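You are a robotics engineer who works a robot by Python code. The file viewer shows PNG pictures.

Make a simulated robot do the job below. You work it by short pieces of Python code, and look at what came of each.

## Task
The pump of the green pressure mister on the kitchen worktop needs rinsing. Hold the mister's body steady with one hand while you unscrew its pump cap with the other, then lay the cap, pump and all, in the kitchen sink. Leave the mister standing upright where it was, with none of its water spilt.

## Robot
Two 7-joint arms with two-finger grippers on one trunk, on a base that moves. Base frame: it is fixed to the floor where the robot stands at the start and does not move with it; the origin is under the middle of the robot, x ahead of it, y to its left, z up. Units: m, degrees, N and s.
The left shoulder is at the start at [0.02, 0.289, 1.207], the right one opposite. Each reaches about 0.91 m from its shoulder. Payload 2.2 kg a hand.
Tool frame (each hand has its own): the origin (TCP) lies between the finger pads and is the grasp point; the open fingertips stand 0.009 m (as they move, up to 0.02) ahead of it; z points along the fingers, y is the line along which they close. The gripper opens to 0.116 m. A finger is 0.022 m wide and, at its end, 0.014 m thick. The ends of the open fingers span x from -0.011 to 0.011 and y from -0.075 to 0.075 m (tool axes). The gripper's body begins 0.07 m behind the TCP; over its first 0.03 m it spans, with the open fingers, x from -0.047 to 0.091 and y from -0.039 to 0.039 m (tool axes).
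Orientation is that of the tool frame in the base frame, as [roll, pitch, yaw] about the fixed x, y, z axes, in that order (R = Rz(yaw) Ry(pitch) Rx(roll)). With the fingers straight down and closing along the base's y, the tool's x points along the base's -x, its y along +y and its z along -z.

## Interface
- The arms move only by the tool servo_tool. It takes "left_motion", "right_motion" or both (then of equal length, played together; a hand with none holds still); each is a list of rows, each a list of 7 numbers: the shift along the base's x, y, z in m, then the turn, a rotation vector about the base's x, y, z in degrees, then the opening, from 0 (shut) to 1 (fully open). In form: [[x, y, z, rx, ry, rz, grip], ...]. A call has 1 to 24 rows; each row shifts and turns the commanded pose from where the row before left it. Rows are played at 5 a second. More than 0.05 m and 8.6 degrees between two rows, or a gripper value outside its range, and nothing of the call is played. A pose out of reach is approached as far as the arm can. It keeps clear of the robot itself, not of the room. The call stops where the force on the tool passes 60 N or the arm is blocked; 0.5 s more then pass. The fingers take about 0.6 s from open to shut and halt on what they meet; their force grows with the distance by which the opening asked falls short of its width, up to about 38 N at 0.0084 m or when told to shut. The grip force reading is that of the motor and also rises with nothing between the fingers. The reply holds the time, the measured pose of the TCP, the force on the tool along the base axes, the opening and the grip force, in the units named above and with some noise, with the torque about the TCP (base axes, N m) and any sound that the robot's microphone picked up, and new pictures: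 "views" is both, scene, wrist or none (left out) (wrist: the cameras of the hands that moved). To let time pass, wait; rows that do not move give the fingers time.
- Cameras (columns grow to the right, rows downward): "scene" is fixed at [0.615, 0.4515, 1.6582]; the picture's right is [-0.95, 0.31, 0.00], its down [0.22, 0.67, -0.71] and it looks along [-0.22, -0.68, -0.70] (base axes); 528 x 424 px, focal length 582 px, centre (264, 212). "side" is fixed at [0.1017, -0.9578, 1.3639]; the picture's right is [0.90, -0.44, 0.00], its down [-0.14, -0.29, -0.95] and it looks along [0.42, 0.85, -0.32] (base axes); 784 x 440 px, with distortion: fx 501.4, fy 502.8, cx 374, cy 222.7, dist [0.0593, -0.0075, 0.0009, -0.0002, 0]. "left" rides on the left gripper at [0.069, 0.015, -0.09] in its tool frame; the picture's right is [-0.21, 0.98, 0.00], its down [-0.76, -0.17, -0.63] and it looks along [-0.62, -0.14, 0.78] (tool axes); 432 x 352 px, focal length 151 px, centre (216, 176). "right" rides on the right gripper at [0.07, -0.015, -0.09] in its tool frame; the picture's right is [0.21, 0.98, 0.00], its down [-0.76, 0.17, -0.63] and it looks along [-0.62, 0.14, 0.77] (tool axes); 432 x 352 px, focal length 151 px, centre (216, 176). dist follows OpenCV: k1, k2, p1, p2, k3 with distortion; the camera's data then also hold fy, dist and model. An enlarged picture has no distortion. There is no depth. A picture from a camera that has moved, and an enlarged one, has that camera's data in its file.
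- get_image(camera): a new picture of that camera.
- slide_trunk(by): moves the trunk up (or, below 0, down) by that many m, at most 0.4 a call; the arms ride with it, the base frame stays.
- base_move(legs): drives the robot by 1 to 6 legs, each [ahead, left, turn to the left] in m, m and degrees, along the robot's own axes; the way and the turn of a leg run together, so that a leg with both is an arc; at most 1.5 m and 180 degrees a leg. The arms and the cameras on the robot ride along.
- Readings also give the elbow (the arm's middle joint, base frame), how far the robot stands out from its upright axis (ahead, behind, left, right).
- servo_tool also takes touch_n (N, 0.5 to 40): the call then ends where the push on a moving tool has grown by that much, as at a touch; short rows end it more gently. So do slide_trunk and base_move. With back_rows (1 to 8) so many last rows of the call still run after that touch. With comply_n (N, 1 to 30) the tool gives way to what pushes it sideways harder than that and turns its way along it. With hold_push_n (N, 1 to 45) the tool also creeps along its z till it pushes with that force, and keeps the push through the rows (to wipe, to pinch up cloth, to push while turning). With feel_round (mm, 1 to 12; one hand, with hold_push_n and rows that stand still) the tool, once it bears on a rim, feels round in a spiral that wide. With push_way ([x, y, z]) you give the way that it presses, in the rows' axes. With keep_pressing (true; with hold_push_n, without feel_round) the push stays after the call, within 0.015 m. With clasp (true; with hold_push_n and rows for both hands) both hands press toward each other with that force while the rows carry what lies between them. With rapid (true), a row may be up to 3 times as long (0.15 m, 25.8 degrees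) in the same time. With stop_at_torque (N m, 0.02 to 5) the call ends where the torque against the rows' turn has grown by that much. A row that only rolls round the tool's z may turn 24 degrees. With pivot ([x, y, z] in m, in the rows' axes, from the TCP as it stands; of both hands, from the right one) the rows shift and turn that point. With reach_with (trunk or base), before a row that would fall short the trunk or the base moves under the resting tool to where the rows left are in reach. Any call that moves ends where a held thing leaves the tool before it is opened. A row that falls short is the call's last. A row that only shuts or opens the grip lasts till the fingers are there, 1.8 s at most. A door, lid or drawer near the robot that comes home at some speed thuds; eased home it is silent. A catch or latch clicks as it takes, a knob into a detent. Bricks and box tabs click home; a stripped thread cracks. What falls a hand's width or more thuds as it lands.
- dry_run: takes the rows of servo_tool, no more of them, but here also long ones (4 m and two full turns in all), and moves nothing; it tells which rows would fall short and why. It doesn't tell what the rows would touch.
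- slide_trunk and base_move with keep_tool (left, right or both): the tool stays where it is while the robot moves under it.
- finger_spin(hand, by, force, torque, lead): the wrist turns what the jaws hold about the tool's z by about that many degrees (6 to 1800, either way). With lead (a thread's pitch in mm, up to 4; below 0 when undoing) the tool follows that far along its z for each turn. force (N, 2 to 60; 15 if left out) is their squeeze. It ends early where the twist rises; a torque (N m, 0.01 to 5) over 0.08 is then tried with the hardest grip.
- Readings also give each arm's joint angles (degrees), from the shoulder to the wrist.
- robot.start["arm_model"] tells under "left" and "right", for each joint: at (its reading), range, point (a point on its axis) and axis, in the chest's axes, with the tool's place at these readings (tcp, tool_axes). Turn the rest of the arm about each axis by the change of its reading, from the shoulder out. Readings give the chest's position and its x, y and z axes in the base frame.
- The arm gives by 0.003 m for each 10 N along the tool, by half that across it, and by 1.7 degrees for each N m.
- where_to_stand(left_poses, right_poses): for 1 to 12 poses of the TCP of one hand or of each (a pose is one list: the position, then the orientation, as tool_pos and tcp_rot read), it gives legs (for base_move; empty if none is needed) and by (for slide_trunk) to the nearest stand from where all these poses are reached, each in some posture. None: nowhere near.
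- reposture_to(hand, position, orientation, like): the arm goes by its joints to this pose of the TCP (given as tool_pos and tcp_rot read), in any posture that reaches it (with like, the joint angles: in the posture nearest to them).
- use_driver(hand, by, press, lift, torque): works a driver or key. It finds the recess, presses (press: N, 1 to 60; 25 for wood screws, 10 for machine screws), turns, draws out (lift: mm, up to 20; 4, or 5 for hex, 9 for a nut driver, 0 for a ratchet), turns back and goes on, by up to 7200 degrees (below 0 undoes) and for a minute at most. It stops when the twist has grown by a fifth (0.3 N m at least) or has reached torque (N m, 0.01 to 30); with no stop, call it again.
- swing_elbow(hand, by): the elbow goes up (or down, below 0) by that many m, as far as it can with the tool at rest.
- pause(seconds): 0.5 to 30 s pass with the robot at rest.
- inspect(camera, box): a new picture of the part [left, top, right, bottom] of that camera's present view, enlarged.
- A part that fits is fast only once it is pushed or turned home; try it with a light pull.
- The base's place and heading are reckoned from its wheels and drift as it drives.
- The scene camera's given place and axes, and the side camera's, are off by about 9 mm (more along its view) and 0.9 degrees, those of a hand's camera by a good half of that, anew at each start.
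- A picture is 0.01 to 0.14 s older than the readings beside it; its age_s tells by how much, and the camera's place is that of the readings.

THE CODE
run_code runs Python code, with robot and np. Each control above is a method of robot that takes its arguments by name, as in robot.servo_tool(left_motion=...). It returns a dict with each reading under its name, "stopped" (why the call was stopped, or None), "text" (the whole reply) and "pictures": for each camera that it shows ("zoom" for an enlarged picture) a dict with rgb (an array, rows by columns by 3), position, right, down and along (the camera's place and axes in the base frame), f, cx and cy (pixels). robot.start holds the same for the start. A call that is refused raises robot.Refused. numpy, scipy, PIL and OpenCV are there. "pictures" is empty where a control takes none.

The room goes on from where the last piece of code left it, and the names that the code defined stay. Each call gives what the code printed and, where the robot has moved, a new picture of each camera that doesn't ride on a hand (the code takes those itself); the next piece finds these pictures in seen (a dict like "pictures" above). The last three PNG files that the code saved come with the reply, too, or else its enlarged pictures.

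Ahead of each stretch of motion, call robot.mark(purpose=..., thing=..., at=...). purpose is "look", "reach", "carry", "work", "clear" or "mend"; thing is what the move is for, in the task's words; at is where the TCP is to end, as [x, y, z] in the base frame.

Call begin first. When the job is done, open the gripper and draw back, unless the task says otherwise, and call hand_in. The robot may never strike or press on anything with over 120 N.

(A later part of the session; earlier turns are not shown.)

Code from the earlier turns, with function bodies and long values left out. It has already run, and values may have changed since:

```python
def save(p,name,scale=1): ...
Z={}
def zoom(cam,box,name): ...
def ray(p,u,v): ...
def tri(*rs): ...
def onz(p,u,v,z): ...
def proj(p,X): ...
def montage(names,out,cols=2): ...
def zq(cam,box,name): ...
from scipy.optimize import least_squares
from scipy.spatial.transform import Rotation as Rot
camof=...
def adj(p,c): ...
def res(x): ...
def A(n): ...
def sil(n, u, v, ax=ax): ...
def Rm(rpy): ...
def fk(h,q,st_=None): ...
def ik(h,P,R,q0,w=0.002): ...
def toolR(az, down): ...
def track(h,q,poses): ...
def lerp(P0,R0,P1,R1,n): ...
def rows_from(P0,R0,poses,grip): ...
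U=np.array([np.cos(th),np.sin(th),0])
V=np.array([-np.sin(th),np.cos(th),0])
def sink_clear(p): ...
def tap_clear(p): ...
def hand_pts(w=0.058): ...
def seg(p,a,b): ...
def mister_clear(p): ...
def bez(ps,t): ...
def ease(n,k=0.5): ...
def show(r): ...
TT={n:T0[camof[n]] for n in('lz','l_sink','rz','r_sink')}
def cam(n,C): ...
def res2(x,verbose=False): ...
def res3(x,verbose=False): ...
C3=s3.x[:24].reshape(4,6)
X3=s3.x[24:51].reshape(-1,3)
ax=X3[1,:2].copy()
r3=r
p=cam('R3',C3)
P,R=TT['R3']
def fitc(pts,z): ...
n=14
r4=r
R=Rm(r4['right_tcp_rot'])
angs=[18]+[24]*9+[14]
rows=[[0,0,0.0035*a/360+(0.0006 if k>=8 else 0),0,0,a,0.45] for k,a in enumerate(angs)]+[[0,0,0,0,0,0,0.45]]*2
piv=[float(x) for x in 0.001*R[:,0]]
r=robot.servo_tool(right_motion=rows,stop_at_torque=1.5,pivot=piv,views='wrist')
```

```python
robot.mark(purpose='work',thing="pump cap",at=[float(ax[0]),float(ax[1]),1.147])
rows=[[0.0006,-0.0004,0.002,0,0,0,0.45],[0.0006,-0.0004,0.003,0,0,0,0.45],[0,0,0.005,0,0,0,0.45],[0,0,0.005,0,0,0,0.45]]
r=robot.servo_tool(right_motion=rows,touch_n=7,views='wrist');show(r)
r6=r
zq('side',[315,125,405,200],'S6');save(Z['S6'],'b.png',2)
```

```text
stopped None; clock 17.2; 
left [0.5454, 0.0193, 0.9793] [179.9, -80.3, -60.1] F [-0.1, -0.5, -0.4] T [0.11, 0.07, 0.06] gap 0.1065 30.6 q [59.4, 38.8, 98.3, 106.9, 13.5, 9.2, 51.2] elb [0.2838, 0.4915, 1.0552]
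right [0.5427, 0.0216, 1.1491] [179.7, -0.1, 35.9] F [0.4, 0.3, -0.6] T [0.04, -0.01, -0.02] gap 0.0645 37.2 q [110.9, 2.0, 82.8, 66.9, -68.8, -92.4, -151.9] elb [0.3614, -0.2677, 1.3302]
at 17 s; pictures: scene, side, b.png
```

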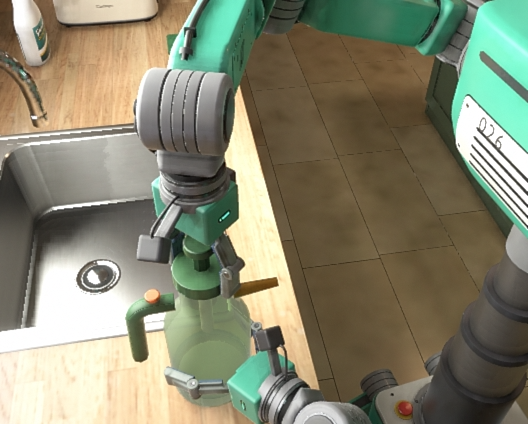

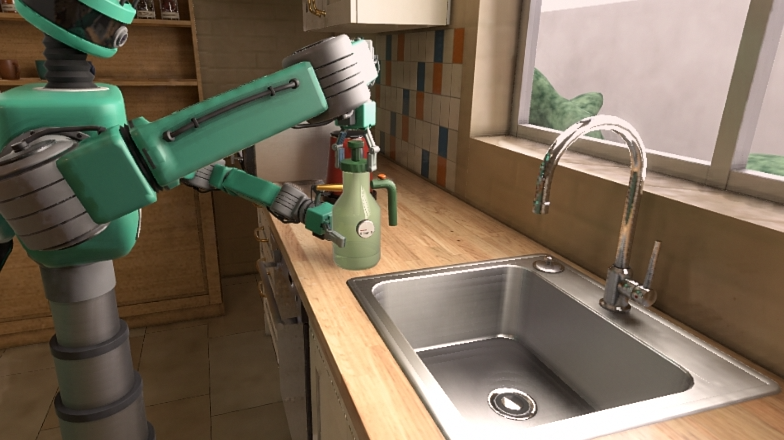

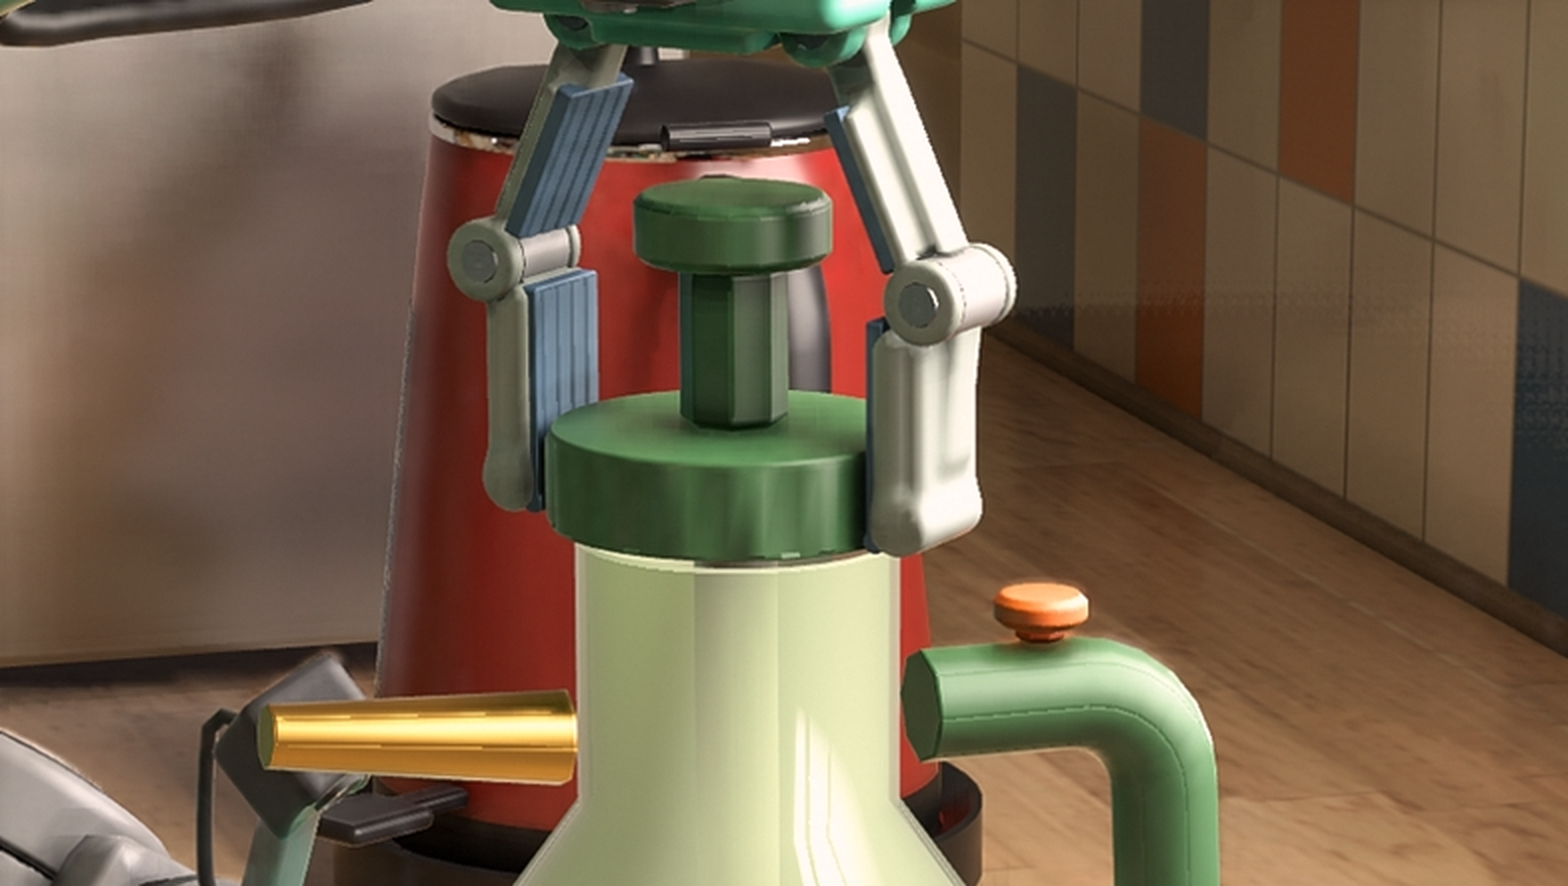

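```python
st=r6
SC=np.array([0.666,-0.353,0]);zf=0.744
P6=np.array(r6['right_tool_pos']);R6=Rm(r6['right_tcp_rot']);q6=np.array(r6['right_joint angles'])
fkoff=P6-fk('right',q6)[0];print('fk off',fkoff)
def path(az,down,u,v,n=24,up=0.0):
    R1=toolR(az,down);d=np.radians(down)
    P1=SC+u*U+v*V+[0,0,zf+0.121*np.sin(d)+0.008*np.cos(d)+up]
    top=np.r_[P6[:2],1.275];out=[]
    roll=((az-36)%360)-360
    n1=5;n2=n-n1
    for k,t in enumerate([0.13,0.36,0.62,0.85,1.0]):
        out.append((P6+(top-P6)*t,Rot.from_euler('z',-7.0*(k+1),degrees=True).as_matrix()@R6))
    Ra=out[-1][1];rv=Rot.from_matrix(R1@Ra.T).as_rotvec()
    cp=[top,top+[0,-0.10,0.04],np.r_[P1[0]-0.07,P1[1]+0.03,1.22],np.r_[P1[0]-0.02,P1[1],P1[2]+0.15],P1]
    tt=np.linspace(0,1,400);B=np.array([bez(cp,t) for t in tt]);L=np.r_[0,np.cumsum(np.linalg.norm(np.diff(B,axis=0),axis=1))];L/=L[-1]
    for s in ease(n2,0.35):
        out.append((bez(cp,np.interp(s,L,tt)),Rot.from_rotvec(rv*min(1,s*1.08)).as_matrix()@Ra))
    return out
def evalp(poses,verbose=False):
    o=track('right',q6,poses);worst=[9,9,9,9]
    for (P,R),(q,e) in zip(poses,o):
        pts=fk('right',q)[2]
        fa=[pts[5]+(pts[3]-pts[5])*t for t in np.linspace(0,1,15)]+[pts[5]+0.13*R[:,2]*t for t in (0.3,0.6,1)]
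        hp=hand_pts(0.045)@R.T+P
        tip=P+0.121*R[:,2]
        c=[min(map(sink_clear,fa)),min(min(map(tap_clear,hp)),min(map(tap_clear,fa))-0.05,tap_clear(tip)),min(map(sink_clear,hp)),min(min(map(mister_clear,fa))-0.05,9) if P[1]<-0.1 else 9]
        if verbose:print(P.round(3),q.round(),round(e,3),np.round(c,3),'tip',tip.round(3))
        worst=np.minimum(worst,c)
    return np.round(worst,3),round(max(e for q,e in o),3),o[-1][0].round(),fk('right',o[-1][0])[2][3].round(3)
def mister_clear(p):
    r=np.linalg.norm(p[:2]-ax);return np.hypot(max(r-0.07,0),max(p[2]-1.125,0))
for az,down,u,v in [(-75,25,-0.01,-0.07),(-75,30,-0.01,-0.06),(-85,30,-0.03,-0.07),(-85,30,0.0,-0.07),(-65,30,0.02,-0.07),(-75,35,-0.02,-0.07),(-95,30,-0.05,-0.07),(-55,30,0.05,-0.07)]:
    ps=path(az,down,u,v);print(az,down,u,v,ps[-1][0].round(3),*evalp(ps))
```

```text
fk off [ 0.0035  0.0012 -0.0022]
-75 25 -0.01 -0.07 [ 0.646 -0.421  0.802] [0.057 0.039 0.045 0.141] 0.0 [  79.   13.   43.   51. -124.  -84.  -43.] [ 0.371 -0.346  1.116]
-75 30 -0.01 -0.06 [ 0.647 -0.411  0.811] [0.076 0.034 0.053 0.142] 0.0 [  82.   14.   44.   55. -120.  -82.  -44.] [ 0.374 -0.355  1.135]
-85 30 -0.03 -0.07 [ 0.626 -0.418  0.811] [0.081 0.051 0.053 0.139] 0.0 [  82.   13.   43.   51. -112.  -86.  -42.] [ 0.375 -0.346  1.132]
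-85 30 0.0 -0.07 [ 0.656 -0.422  0.811] [0.086 0.025 0.053 0.145] 0.0 [  77.    8.   43.   36. -111.  -83.  -50.] [ 0.372 -0.318  1.106]
-65 30 0.02 -0.07 [ 0.676 -0.425  0.811] [0.077 0.013 0.053 0.167] 0.0 [  82.   18.   46.   56. -130.  -75.  -49.] [ 0.369 -0.375  1.134]
-75 35 -0.02 -0.07 [ 0.636 -0.419  0.82 ] [0.089 0.043 0.05  0.158] 0.0 [  86.   19.   45.   63. -119.  -81.  -44.] [ 0.371 -0.385  1.158]
-95 30 -0.05 -0.07 [ 0.606 -0.415  0.811] [0.084 0.067 0.052 0.131] 0.0 [  81.   10.   41.   46. -104.  -91.  -40.] [ 0.375 -0.332  1.125]
-55 30 0.05 -0.07 [ 0.705 -0.429  0.811] [ 0.079 -0.009  0.053  0.176] 0.0 [  81.   20.   48.   55. -138.  -67.  -54.] [ 0.365 -0.388  1.13 ]
at 17 s; pictures: none, as the robot has not moved
```

```python
def path(az,down,u,v,n=24,up=0.0):
    R1=toolR(az,down);d=np.radians(down)
    P1=SC+u*U+v*V+[0,0,zf+0.121*np.sin(d)+0.008*np.cos(d)+up]
    top=np.r_[P6[:2],1.275];out=[]
    n1=5;n2=n-n1
    for k,t in enumerate([0.13,0.36,0.62,0.85,1.0]):
        out.append((P6+(top-P6)*t,Rot.from_euler('z',-7.5*(k+1),degrees=True).as_matrix()@R6))
    Ra=out[-1][1];rv=Rot.from_matrix(R1@Ra.T).as_rotvec()
    cp=[top,top+[0,-0.12,0.035],[0.51,-0.33,1.17],[0.575,-0.41,0.97],P1]
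    tt=np.linspace(0,1,400);B=np.array([bez(cp,t) for t in tt]);L=np.r_[0,np.cumsum(np.linalg.norm(np.diff(B,axis=0),axis=1))];L/=L[-1]
    for s in ease(n2,0.35):
        out.append((bez(cp,np.interp(s,L,tt)),Rot.from_rotvec(rv*min(1,s*1.05)).as_matrix()@Ra))
    return out
for a_ in [(-90,28,-0.035,-0.07),(-85,27,-0.025,-0.07),(-95,26,-0.04,-0.07)]:
    ps=path(*a_);print(a_,ps[-1][0].round(3),*evalp(ps))
ps=path(-90,28,-0.035,-0.07,up=0.045);print(evalp(ps,True))
rowsR=rows_from(P6,R6,ps,0.45)
r_=np.array(rowsR);print(np.linalg.norm(r_[:,:3],axis=1).max(),np.linalg.norm(r_[:,3:6],axis=1).max())
PL6=np.array(r6['left_tool_pos']);RL6=Rm(r6['left_tcp_rot'])
back=-RL6[:,2]*0.15+[0,0,0.02]
fr=np.r_[np.zeros(11),ease(9,0.8),np.ones(4)]
rowsL=rows_from(PL6,RL6,[(PL6+back*f,RL6) for f in fr],[0.8]*6+[0.9,1.0]+[1.0]*16)
print(robot.dry_run(left_motion=rowsL,right_motion=rowsR)['text'])
```

```text
(-90, 28, -0.035, -0.07) [ 0.621 -0.417  0.808] [0.076 0.073 0.05  0.12 ] 0.0 [  79.    9.   41.   44. -108.  -89.  -42.] [ 0.374 -0.326  1.116]
(-85, 27, -0.025, -0.07) [ 0.631 -0.419  0.806] [0.071 0.072 0.048 0.123] 0.0 [  79.   10.   41.   46. -113.  -87.  -43.] [ 0.373 -0.33   1.116]
(-95, 26, -0.04, -0.07) [ 0.616 -0.416  0.804] [0.068 0.073 0.046 0.113] 0.0 [  76.    6.   39.   34. -104.  -91.  -44.] [ 0.369 -0.303  1.093]
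[0.543 0.022 1.165] [ 112.    1.   83.   64.  -67.  -94. -146.] 0.0 [0.328 0.31  0.238 9.   ] tip [0.543 0.021 1.044]
[0.543 0.022 1.194] [ 115.    0.   83.   61.  -66.  -96. -140.] 0.0 [0.357 0.322 0.267 9.   ] tip [0.543 0.021 1.073]
[0.543 0.022 1.227] [ 117.   -1.   83.   57.  -64.  -99. -135.] 0.0 [0.39  0.337 0.3   9.   ] tip [0.543 0.021 1.106]
[0.543 0.022 1.256] [ 119.   -3.   84.   52.  -62. -102. -129.] 0.0 [0.419 0.346 0.329 9.   ] tip [0.543 0.021 1.135]
[0.543 0.022 1.275] [ 121.   -5.   83.   48.  -61. -104. -124.] 0.0 [0.438 0.349 0.348 9.   ] tip [0.543 0.021 1.154]
[ 0.542 -0.003  1.279] [ 122.   -1.   82.   54.  -62. -103. -120.] 0.0 [0.442 0.329 0.35  9.   ] tip [ 0.546 -0.008  1.159]
[ 0.541 -0.032  1.279] [ 124.    3.   81.   60.  -63. -102. -116.] 0.0 [0.441 0.307 0.347 9.   ] tip [ 0.549 -0.041  1.159]
[ 0.54  -0.063  1.274] [ 125.    8.   79.   67.  -65. -101. -111.] 0.0 [0.435 0.284 0.339 9.   ] tip [ 0.552 -0.078  1.154]
[ 0.539 -0.096  1.264] [ 126.   12.   77.   74.  -67. -100. -106.] 0.0 [0.425 0.259 0.327 9.   ] tip [ 0.554 -0.117  1.146]
[ 0.538 -0.13   1.25 ] [ 127.   16.   74.   80.  -70.  -99. -101.] 0.0 [0.409 0.232 0.31  0.159] tip [ 0.557 -0.158  1.134]
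[ 0.537 -0.163  1.231] [128.  20.  71.  86. -73. -98. -96.] 0.0 [0.389 0.207 0.29  0.152] tip [ 0.56  -0.2    1.118]
[ 0.538 -0.197  1.21 ] [128.  23.  68.  91. -77. -97. -90.] 0.0 [0.365 0.18  0.269 0.147] tip [ 0.562 -0.241  1.1  ]
[ 0.539 -0.23   1.185] [128.  25.  64.  95. -81. -96. -84.] 0.0 [0.338 0.158 0.249 0.146] tip [ 0.565 -0.282  1.079]
[ 0.542 -0.26   1.157] [127.  27.  60.  98. -85. -96. -78.] 0.0 [0.308 0.138 0.225 0.149] tip [ 0.568 -0.321  1.055]
[ 0.545 -0.289  1.127] [125.  28.  56. 100. -90. -95. -71.] 0.0 [0.276 0.115 0.202 0.15 ] tip [ 0.572 -0.357  1.03 ]
[ 0.551 -0.316  1.095] [123.  28.  52. 100. -94. -95. -65.] 0.0 [0.242 0.096 0.175 0.14 ] tip [ 0.576 -0.391  1.004]
[ 0.557 -0.34   1.062] [119.  28.  49.  99. -98. -94. -58.] 0.0 [0.209 0.085 0.143 0.123] tip [ 0.58  -0.422  0.977]
[ 0.565 -0.36   1.029] [ 116.   26.   46.   96. -101.  -94.  -53.] 0.0 [0.178 0.078 0.111 0.116] tip [ 0.585 -0.449  0.949]
[ 0.573 -0.378  0.995] [ 111.   25.   44.   91. -104.  -94.  -48.] 0.0 [0.15  0.073 0.081 0.118] tip [ 0.59  -0.471  0.921]
[ 0.583 -0.392  0.963] [ 106.   23.   42.   85. -105.  -94.  -43.] 0.0 [0.13  0.077 0.061 0.125] tip [ 0.595 -0.49   0.894]
[ 0.593 -0.402  0.932] [ 101.   20.   41.   78. -106.  -94.  -40.] 0.0 [0.12  0.077 0.055 0.131] tip [ 0.6   -0.505  0.867]
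[ 0.603 -0.41   0.903] [  95.   17.   40.   69. -106.  -94.  -38.] 0.0 [0.122 0.087 0.06  0.137] tip [ 0.606 -0.515  0.843]
[ 0.612 -0.415  0.876] [  90.   14.   40.   60. -106.  -93.  -38.] 0.0 [0.122 0.102 0.069 0.143] tip [ 0.612 -0.522  0.819]
[ 0.621 -0.417  0.853] [  86.   12.   40.   53. -107.  -91.  -41.] 0.0 [0.11  0.118 0.076 0.147] tip [ 0.621 -0.524  0.796]
(array([0.11 , 0.073, 0.055, 0.116]), np.float64(0.0), array([  86.,   12.,   40.,   53., -107.,  -91.,  -41.]), array([ 0.38 , -0.343,  1.16 ]))
0.04186915321362169 7.500000000000009
every row is in reach
at 17 s; pictures: scene, side
```

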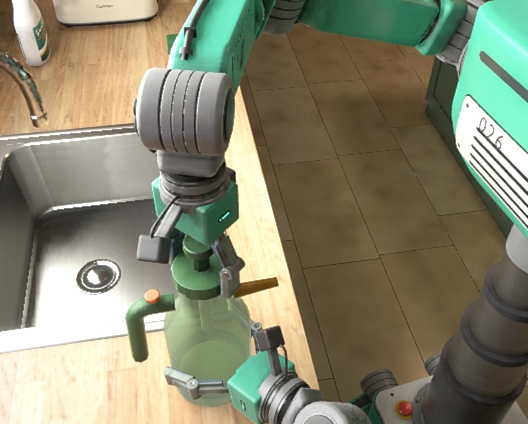

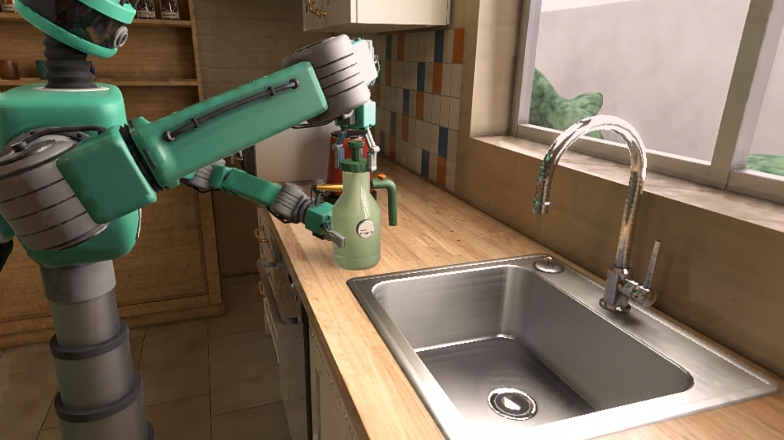

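```python
robot.mark(purpose='carry',thing="pump cap to the kitchen sink",at=[float(x) for x in ps[-1][0]])
r=robot.servo_tool(left_motion=rowsL,right_motion=rowsR,views='wrist');show(r);print(r['text'][-500:])
r7=r
Z['R7']=robot.get_image(camera='right')['pictures']['right'];save(Z['R7'],'a.png',2.5)
zq('side',[300,150,700,440],'S7');save(Z['S7'],'b.png',2)
zq('scene',[0,90,330,400],'C7');save(Z['C7'],'c.png',2)
```

```text
stopped None; clock 22.5; 
left [0.4714, 0.148, 1.0247] [-179.9, -80.2, -60.1] F [-0.1, -0.8, -0.7] T [-0.03, 0.01, -0.02] gap 0.1146 0.1 q [59.8, 64.1, 98.0, 125.7, 15.9, 2.9, 52.2] elb [0.1836, 0.6028, 1.1198]
right [0.6196, -0.4181, 0.8511] [179.6, -61.9, -89.1] F [-0.4, -0.2, -0.6] T [-0.01, 0.0, 0.01] gap 0.0645 36.9 q [87.3, 11.6, 36.9, 55.0, -104.4, -89.6, -39.1] elb [0.378, -0.3412, 1.169]
force: 36.9
right_joint angles: [87.3, 11.6, 36.9, 55.0, -104.4, -89.6, -39.1]
right_elbow: [0.378, -0.3412, 1.169]
left joints allow a turn about the tool's z of: [330.0, -190.0]
right joints allow a turn about the tool's z of: [220.0, -130.0]
trunk travel left (down, up): [-0.35, 0.14]
robot x, y, heading: [-0.0024, -0.0036, 0.2]
stands out: [0.673, 0.275, 0.674, 0.442]
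chest position: [0.0062, 0.0017, 1.2109]
chest axes: [[1.0, -0.0001, -0.0047], [0.0001, 1.0, -0.0011], [0.0047, 0.0011, 1.0]]
at 22 s; pictures: scene, side, a.png, b.png, c.png
```

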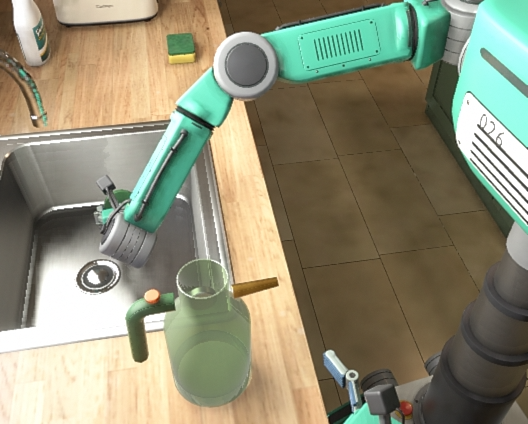

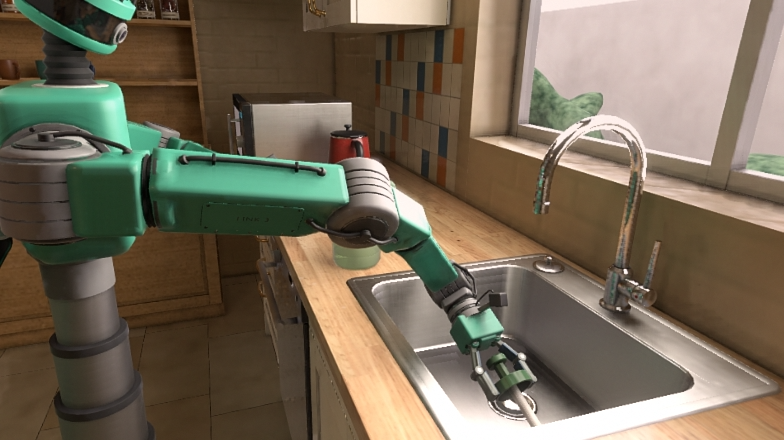

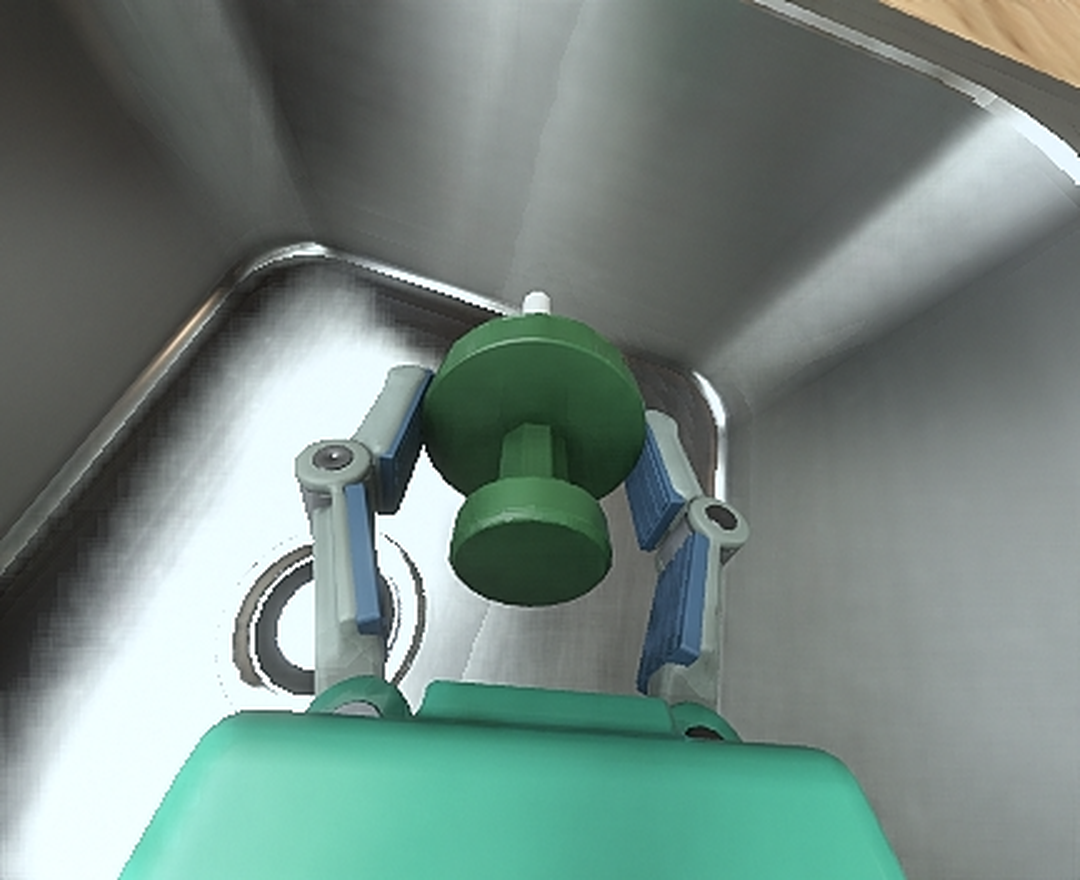

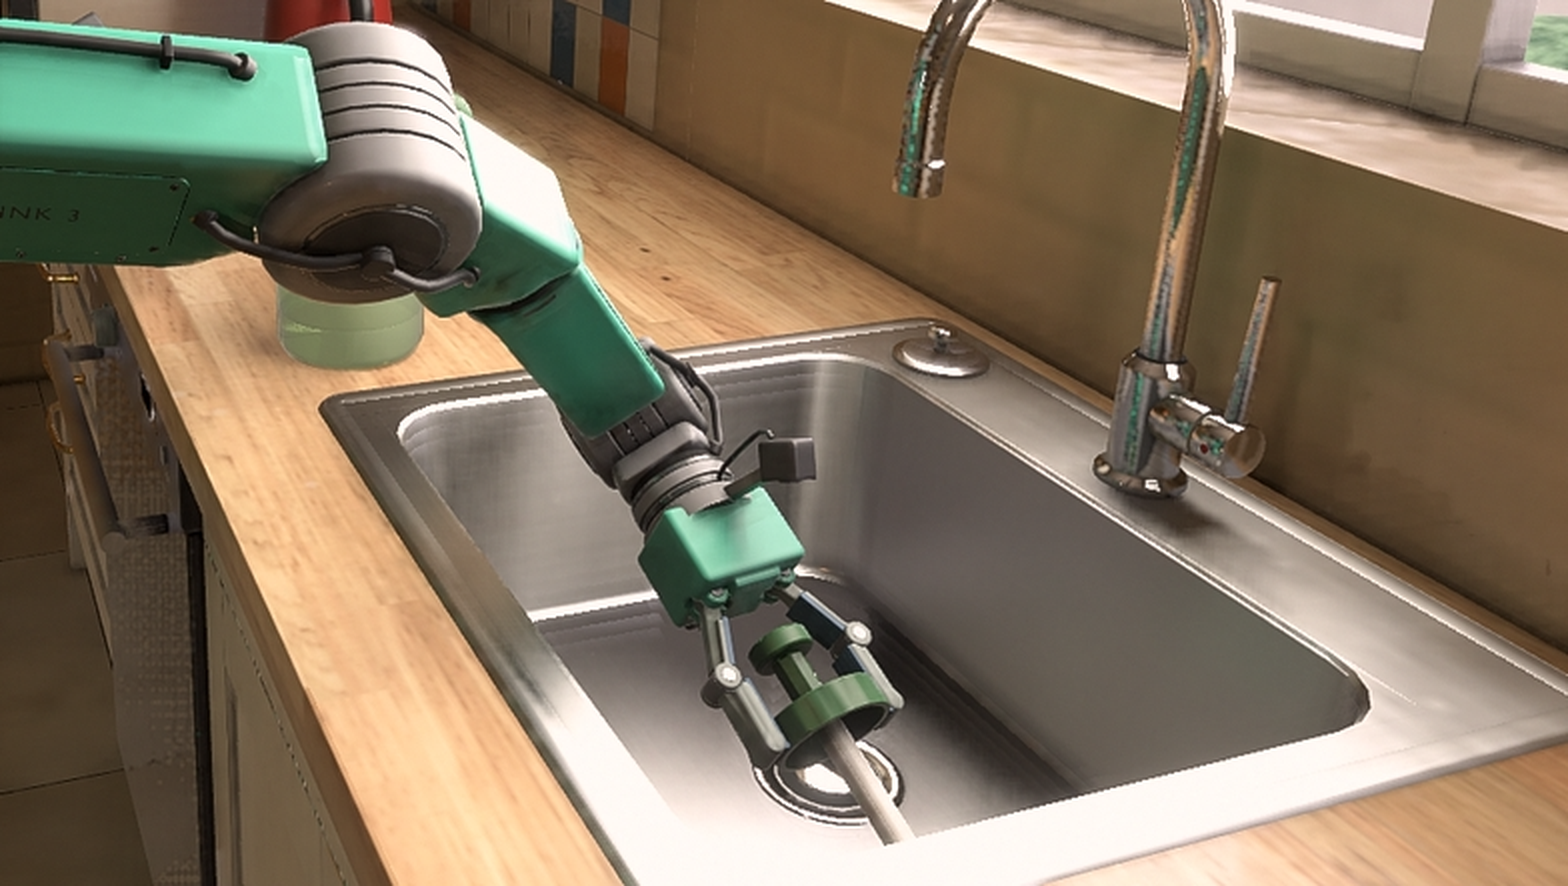

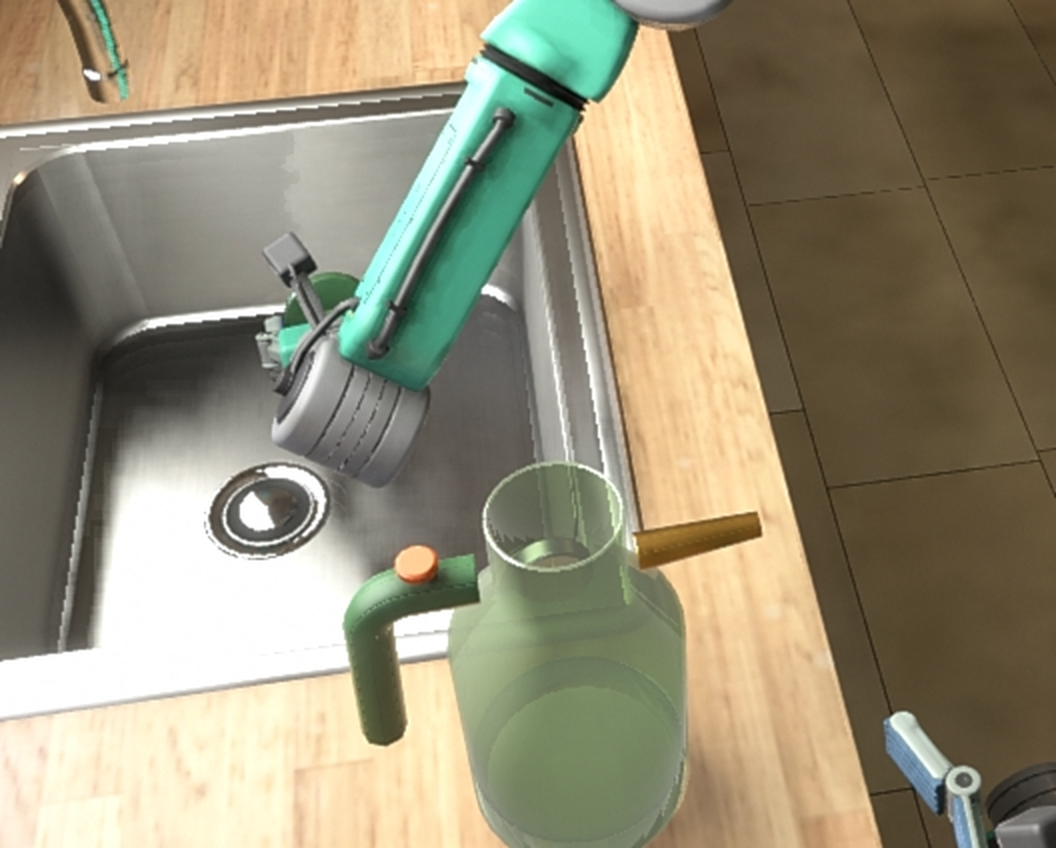

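```python
st=r7
P7=np.array(r7['right_tool_pos']);R7=Rm(r7['right_tcp_rot']);q6=np.array(r7['right_joint angles'])
Rf=Rot.from_rotvec(R7[:,1]*np.radians(3.0)).as_matrix()@R7
if Rf[2,2]<R7[2,2]: Rf=Rot.from_rotvec(-R7[:,1]*np.radians(3.0)).as_matrix()@R7
print(np.degrees(np.arcsin(-Rf[2,2])))
Pm=P7+[0.003,0.003,-0.028]
ps1=lerp(P7,R7,Pm,Rf,3)
ps2=[(Pm+[0,0,-0.004*k],Rf) for k in range(1,9)]
print(evalp(ps1+ps2,True))
print(robot.dry_run(right_motion=rows_from(P7,R7,ps1+ps2,0.45))['text'])
```

```text
25.099274764388827
[ 0.621 -0.417  0.842] [  85.   10.   37.   51. -105.  -89.  -40.] 0.0 [0.1   0.129 0.074 0.145] tip [ 0.621 -0.525  0.787]
[ 0.622 -0.416  0.832] [  83.    9.   36.   47. -105.  -89.  -41.] 0.0 [0.091 0.139 0.074 0.143] tip [ 0.622 -0.525  0.779]
[ 0.623 -0.415  0.823] [  80.    7.   36.   44. -105.  -89.  -42.] 0.0 [0.081 0.149 0.065 0.141] tip [ 0.623 -0.525  0.772]
[ 0.623 -0.415  0.819] [  80.    7.   36.   43. -105.  -89.  -42.] 0.0 [0.078 0.153 0.061 0.141] tip [ 0.623 -0.525  0.768]
[ 0.623 -0.415  0.815] [  79.    7.   36.   42. -105.  -89.  -42.] 0.0 [0.075 0.156 0.057 0.141] tip [ 0.623 -0.525  0.764]
[ 0.623 -0.415  0.811] [  78.    6.   36.   41. -105.  -88.  -43.] 0.0 [0.072 0.16  0.053 0.141] tip [ 0.623 -0.525  0.76 ]
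[ 0.623 -0.415  0.807] [  78.    6.   36.   39. -105.  -88.  -43.] 0.0 [0.068 0.164 0.049 0.141] tip [ 0.623 -0.525  0.756]
[ 0.623 -0.415  0.803] [  77.    6.   36.   38. -105.  -88.  -43.] 0.0 [0.064 0.168 0.045 0.141] tip [ 0.623 -0.525  0.752]
[ 0.623 -0.415  0.799] [  76.    5.   36.   37. -105.  -87.  -44.] 0.0 [0.061 0.171 0.041 0.141] tip [ 0.623 -0.525  0.748]
[ 0.623 -0.415  0.795] [  75.    5.   36.   36. -105.  -87.  -44.] 0.0 [0.057 0.175 0.037 0.141] tip [ 0.623 -0.525  0.744]
[ 0.623 -0.415  0.791] [  74.    5.   36.   34. -105.  -87.  -45.] 0.0 [0.053 0.179 0.033 0.141] tip [ 0.623 -0.525  0.74 ]
(array([0.053, 0.129, 0.033, 0.141]), np.float64(0.0), array([  74.,    5.,   36.,   34., -105.,  -87.,  -45.]), array([ 0.366, -0.298,  1.089]))
every row is in reach
at 22 s; pictures: scene, side
```

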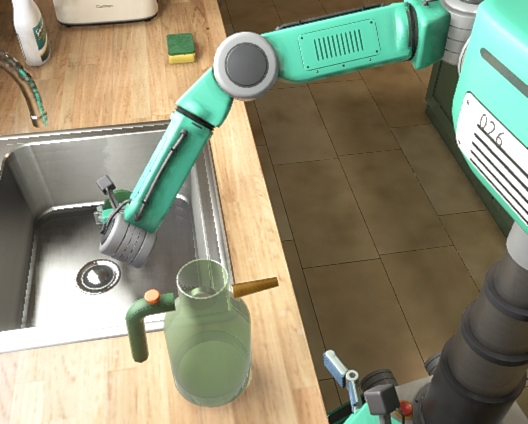

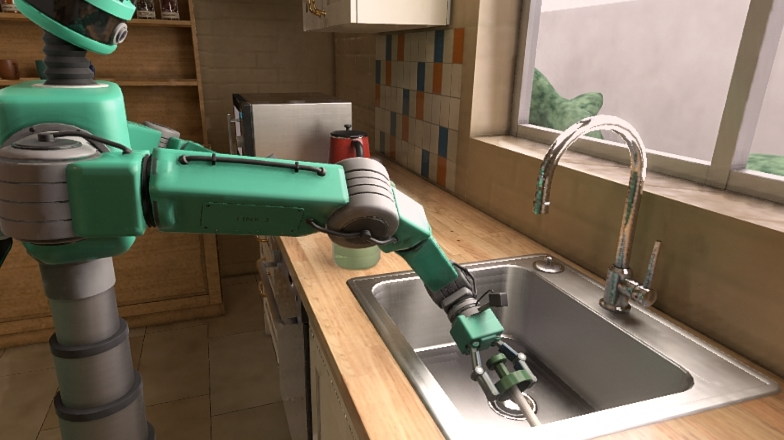

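```python
robot.mark(purpose='carry',thing="pump cap to the kitchen sink",at=[0.623,-0.415,0.802])
r=robot.servo_tool(right_motion=rows_from(P7,R7,ps1+ps2,0.45),touch_n=2.0,views='wrist');show(r)
r8=r
Z['R8']=robot.get_image(camera='right')['pictures']['right'];save(Z['R8'],'a.png',2.5)
zq('side',[330,230,640,440],'S8');save(Z['S8'],'b.png',2)
```

```text
stopped stopped in row 11 (right hand): the force on the tool changed by as much as was asked; the commanded pose now lies on the row's line, as far along as the tool got; clock 25.8; 
left [0.4712, 0.1479, 1.0247] [-179.8, -80.2, -60.1] F [1.1, 0.1, -0.3] T [-0.04, -0.02, 0.0] gap 0.1146 0.0 q [59.9, 64.1, 98.0, 125.7, 15.9, 2.9, 52.2] elb [0.1841, 0.603, 1.1226]
right [0.6231, -0.4162, 0.7969] [-179.7, -64.7, -90.2] F [-0.6, -0.4, -0.7] T [-0.02, 0.01, -0.01] gap 0.0645 37.5 q [76.7, 5.3, 34.2, 37.9, -103.8, -87.0, -42.6] elb [0.3696, -0.3057, 1.1]
at 26 s; pictures: scene, side, a.png, b.png
```

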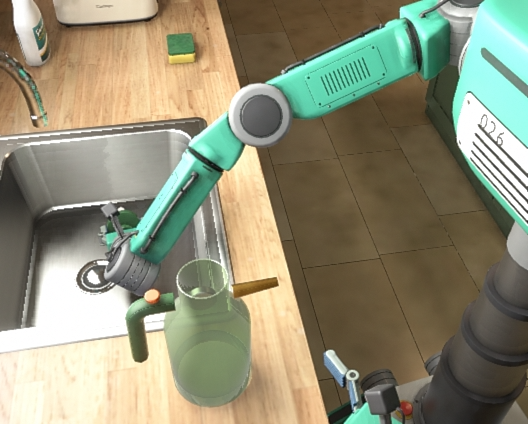

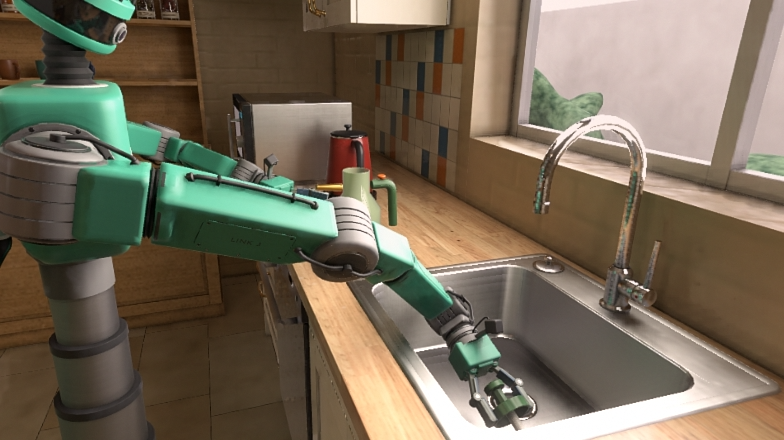

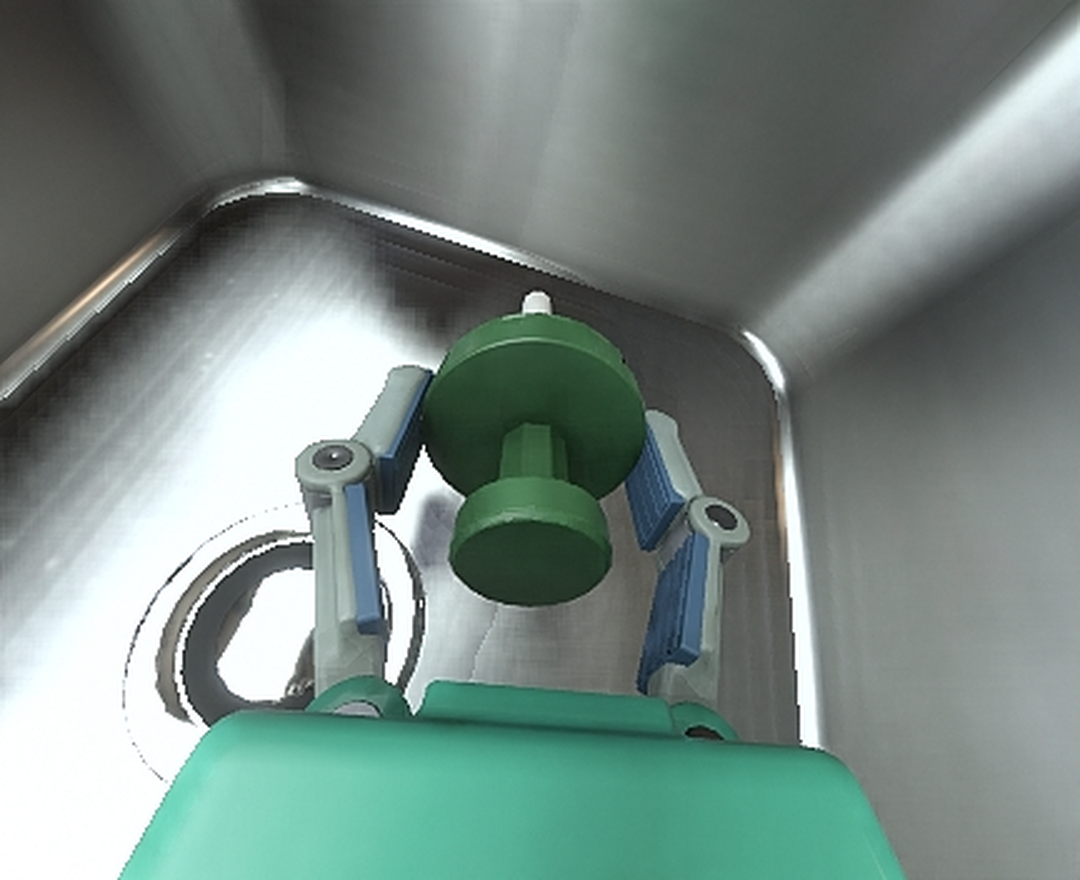

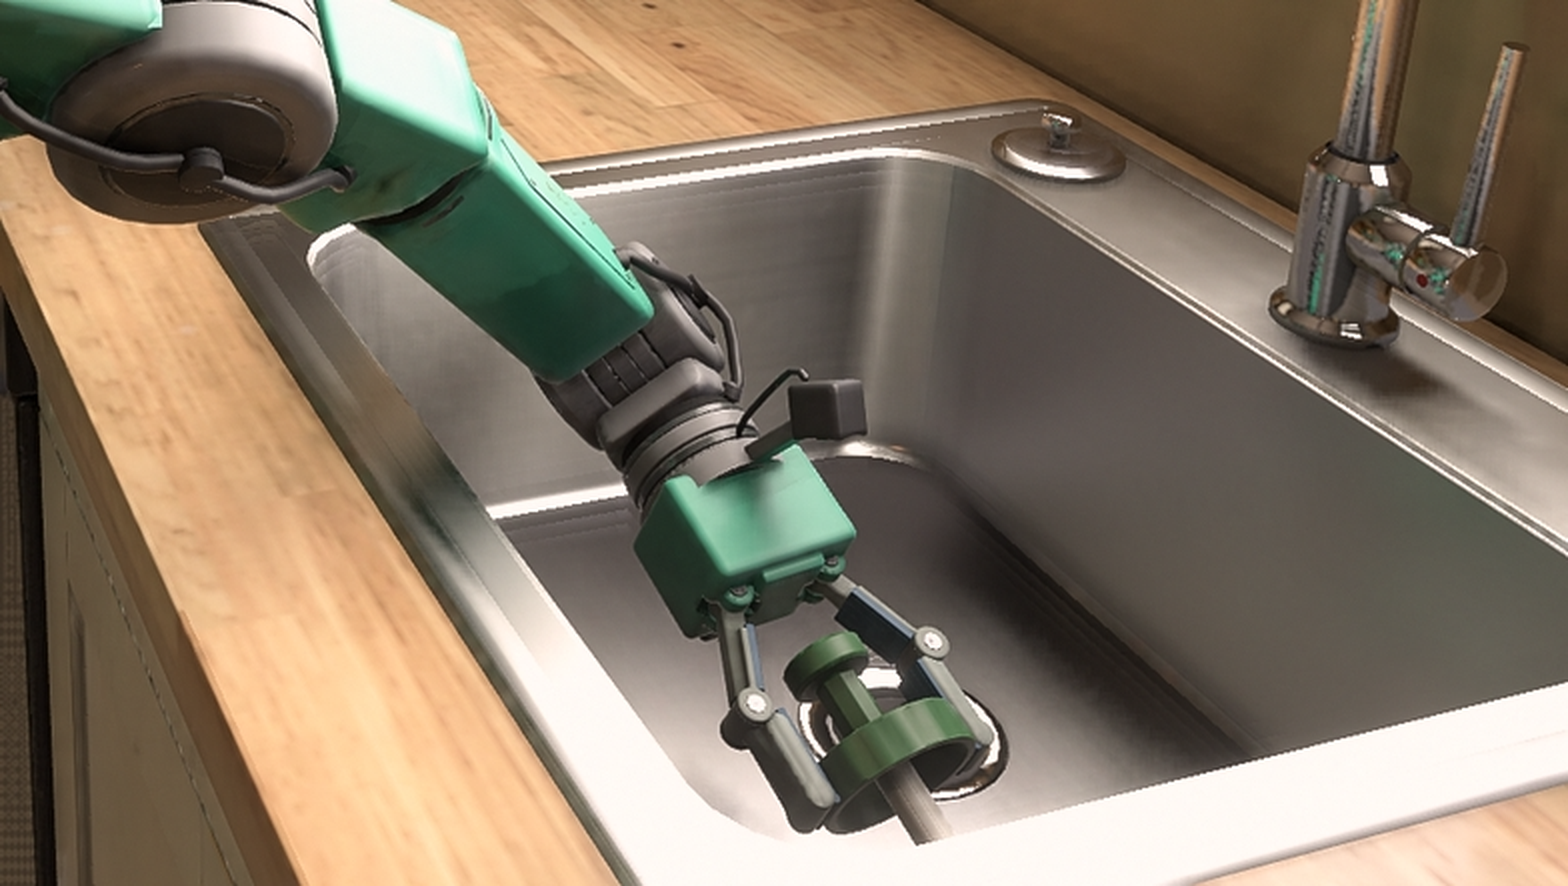

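```python
st=r8
P8=np.array(r8['right_tool_pos']);R8=Rm(r8['right_tcp_rot']);q6=np.array(r8['right_joint angles'])
Pe=np.array([0.53,-0.37,1.03]);Re=toolR(-90,45)
rv=Rot.from_matrix(Re@R8.T).as_rotvec()
cp=[P8,P8-R8[:,2]*0.03+[0,0,0.06],[0.59,-0.38,0.98],Pe]
out=[(P8,R8)]*6+[(bez(cp,t),Rot.from_rotvec(rv*t).as_matrix()@R8) for t in ease(11,0.7)]
print(evalp(out))
rows=rows_from(P8,R8,out,[0.55,0.6,0.68,0.8,0.9,0.95]+[1.0]*11)
r_=np.array(rows);print(np.linalg.norm(r_[:,:3],axis=1).max())
dr=robot.dry_run(right_motion=rows)['text'];print(dr)
w=evalp(out)[0]
if 'every row' in dr and w[0]>0.05 and w[1]>0.05:
    robot.mark(purpose='clear',thing="pump cap",at=[float(x) for x in Pe])
    r=robot.servo_tool(right_motion=rows,views='wrist');show(r);print(r['text'][-600:])
    r9=r
    Z['R9']=robot.get_image(camera='right')['pictures']['right'];save(Z['R9'],'a.png',2.5)
    zq('scene',[0,110,330,420],'C9');save(Z['C9'],'c.png',2)
```

```text
(array([0.059, 0.076, 0.039, 0.122]), np.float64(0.0), array([117.,  28.,  45.,  97., -92., -96., -32.]), array([ 0.328, -0.437,  1.343]))
0.03393954789508065
every row is in reach
stopped None; clock 30.6; 
left [0.4712, 0.1477, 1.0248] [-179.8, -80.2, -60.1] F [0.4, -0.1, 0.1] T [0.01, 0.0, 0.02] gap 0.1146 0.0 q [59.7, 64.0, 98.0, 125.6, 15.9, 2.8, 52.2] elb [0.1843, 0.6017, 1.1201]
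right [0.5312, -0.3678, 1.0299] [180.0, -45.1, -89.9] F [0.5, -0.8, 0.7] T [-0.04, 0.0, 0.02] gap 0.1143 0.1 q [117.4, 27.5, 44.7, 96.8, -91.6, -95.9, -31.3] elb [0.3268, -0.4375, 1.3483]
312, -0.3678, 1.0299]
right_tcp_rot: [180.0, -45.1, -89.9]
right_force: [0.5, -0.8, 0.7]
right_wrist_torque: [-0.04, 0.0, 0.02]
right_finger_gap: 0.1143
right_gripper_force: 0.1
right_joint angles: [117.4, 27.5, 44.7, 96.8, -91.6, -95.9, -31.3]
right_elbow: [0.3268, -0.4375, 1.3483]
right joints allow a turn about the tool's z of: [200.0, -140.0]
trunk travel left (down, up): [-0.355, 0.135]
robot x, y, heading: [-0.0024, -0.0036, 0.2]
stands out: [0.607, 0.275, 0.674, 0.518]
chest position: [0.0051, -0.0001, 1.2114]
chest axes: [[1.0, 0.0, -0.0041], [0.0, 1.0, -0.0008], [0.0041, 0.0008, 1.0]]
at 31 s; pictures: scene, side, a.png, c.png
```

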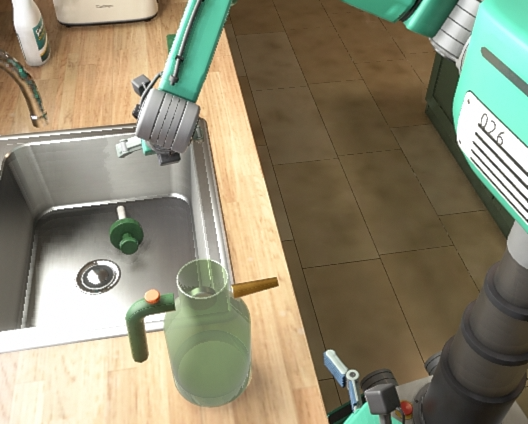

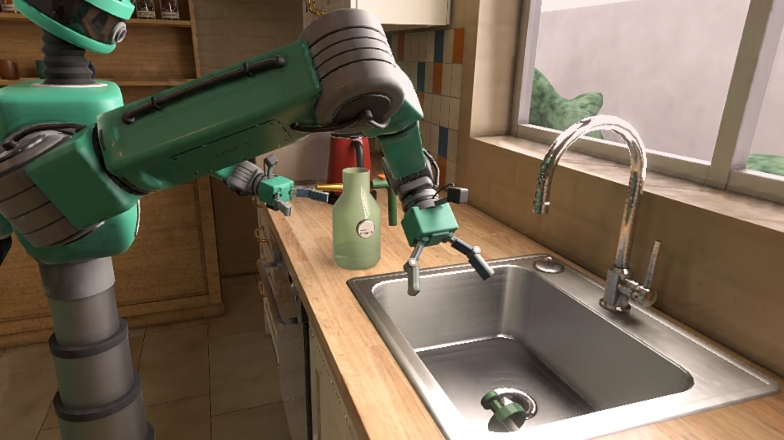

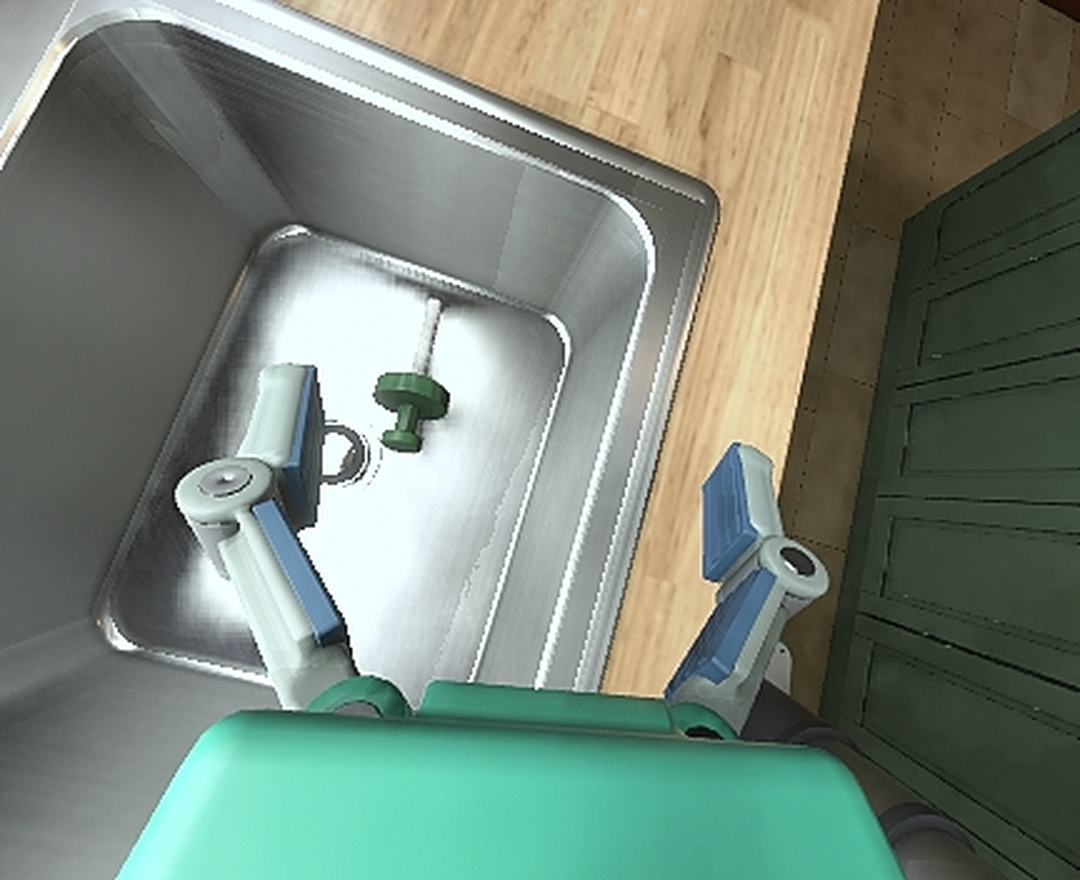

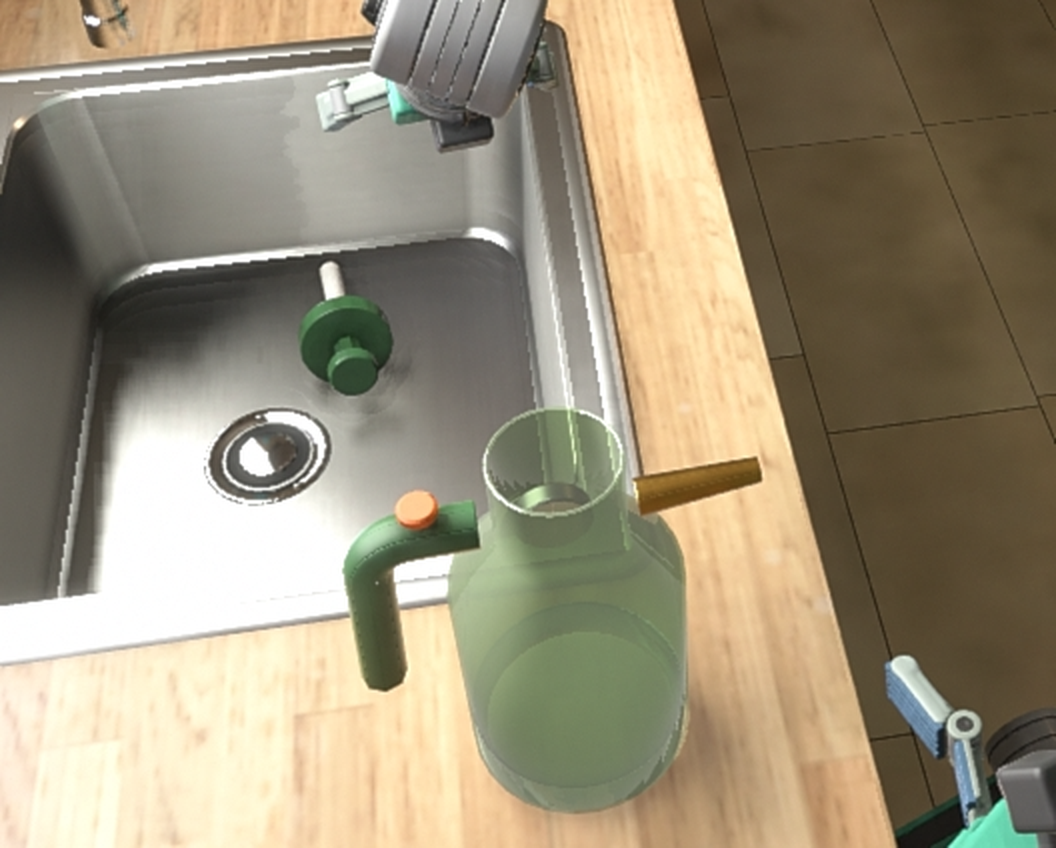

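```python
zq('side',[290,130,430,280],'z2e');zq('scene',[110,230,300,420],'z1e')
montage(['z2','z2e'],'a.png');montage(['z1','z1e'],'b.png')
zq('scene',[0,110,330,420],'C10');save(Z['C10'],'c.png',1.5)
a=Z['C9']['rgb'][120:210,140:210].astype(float);b=Z['C10']['rgb'][120:210,140:210].astype(float);print(np.abs(a-b).mean())
print([l for l in r9['text'].splitlines() if 'sound' in l.lower() or 'heard' in l.lower()])
```

```text
0.8108465608465608
[]
at 31 s; pictures: a.png, b.png, c.png
```

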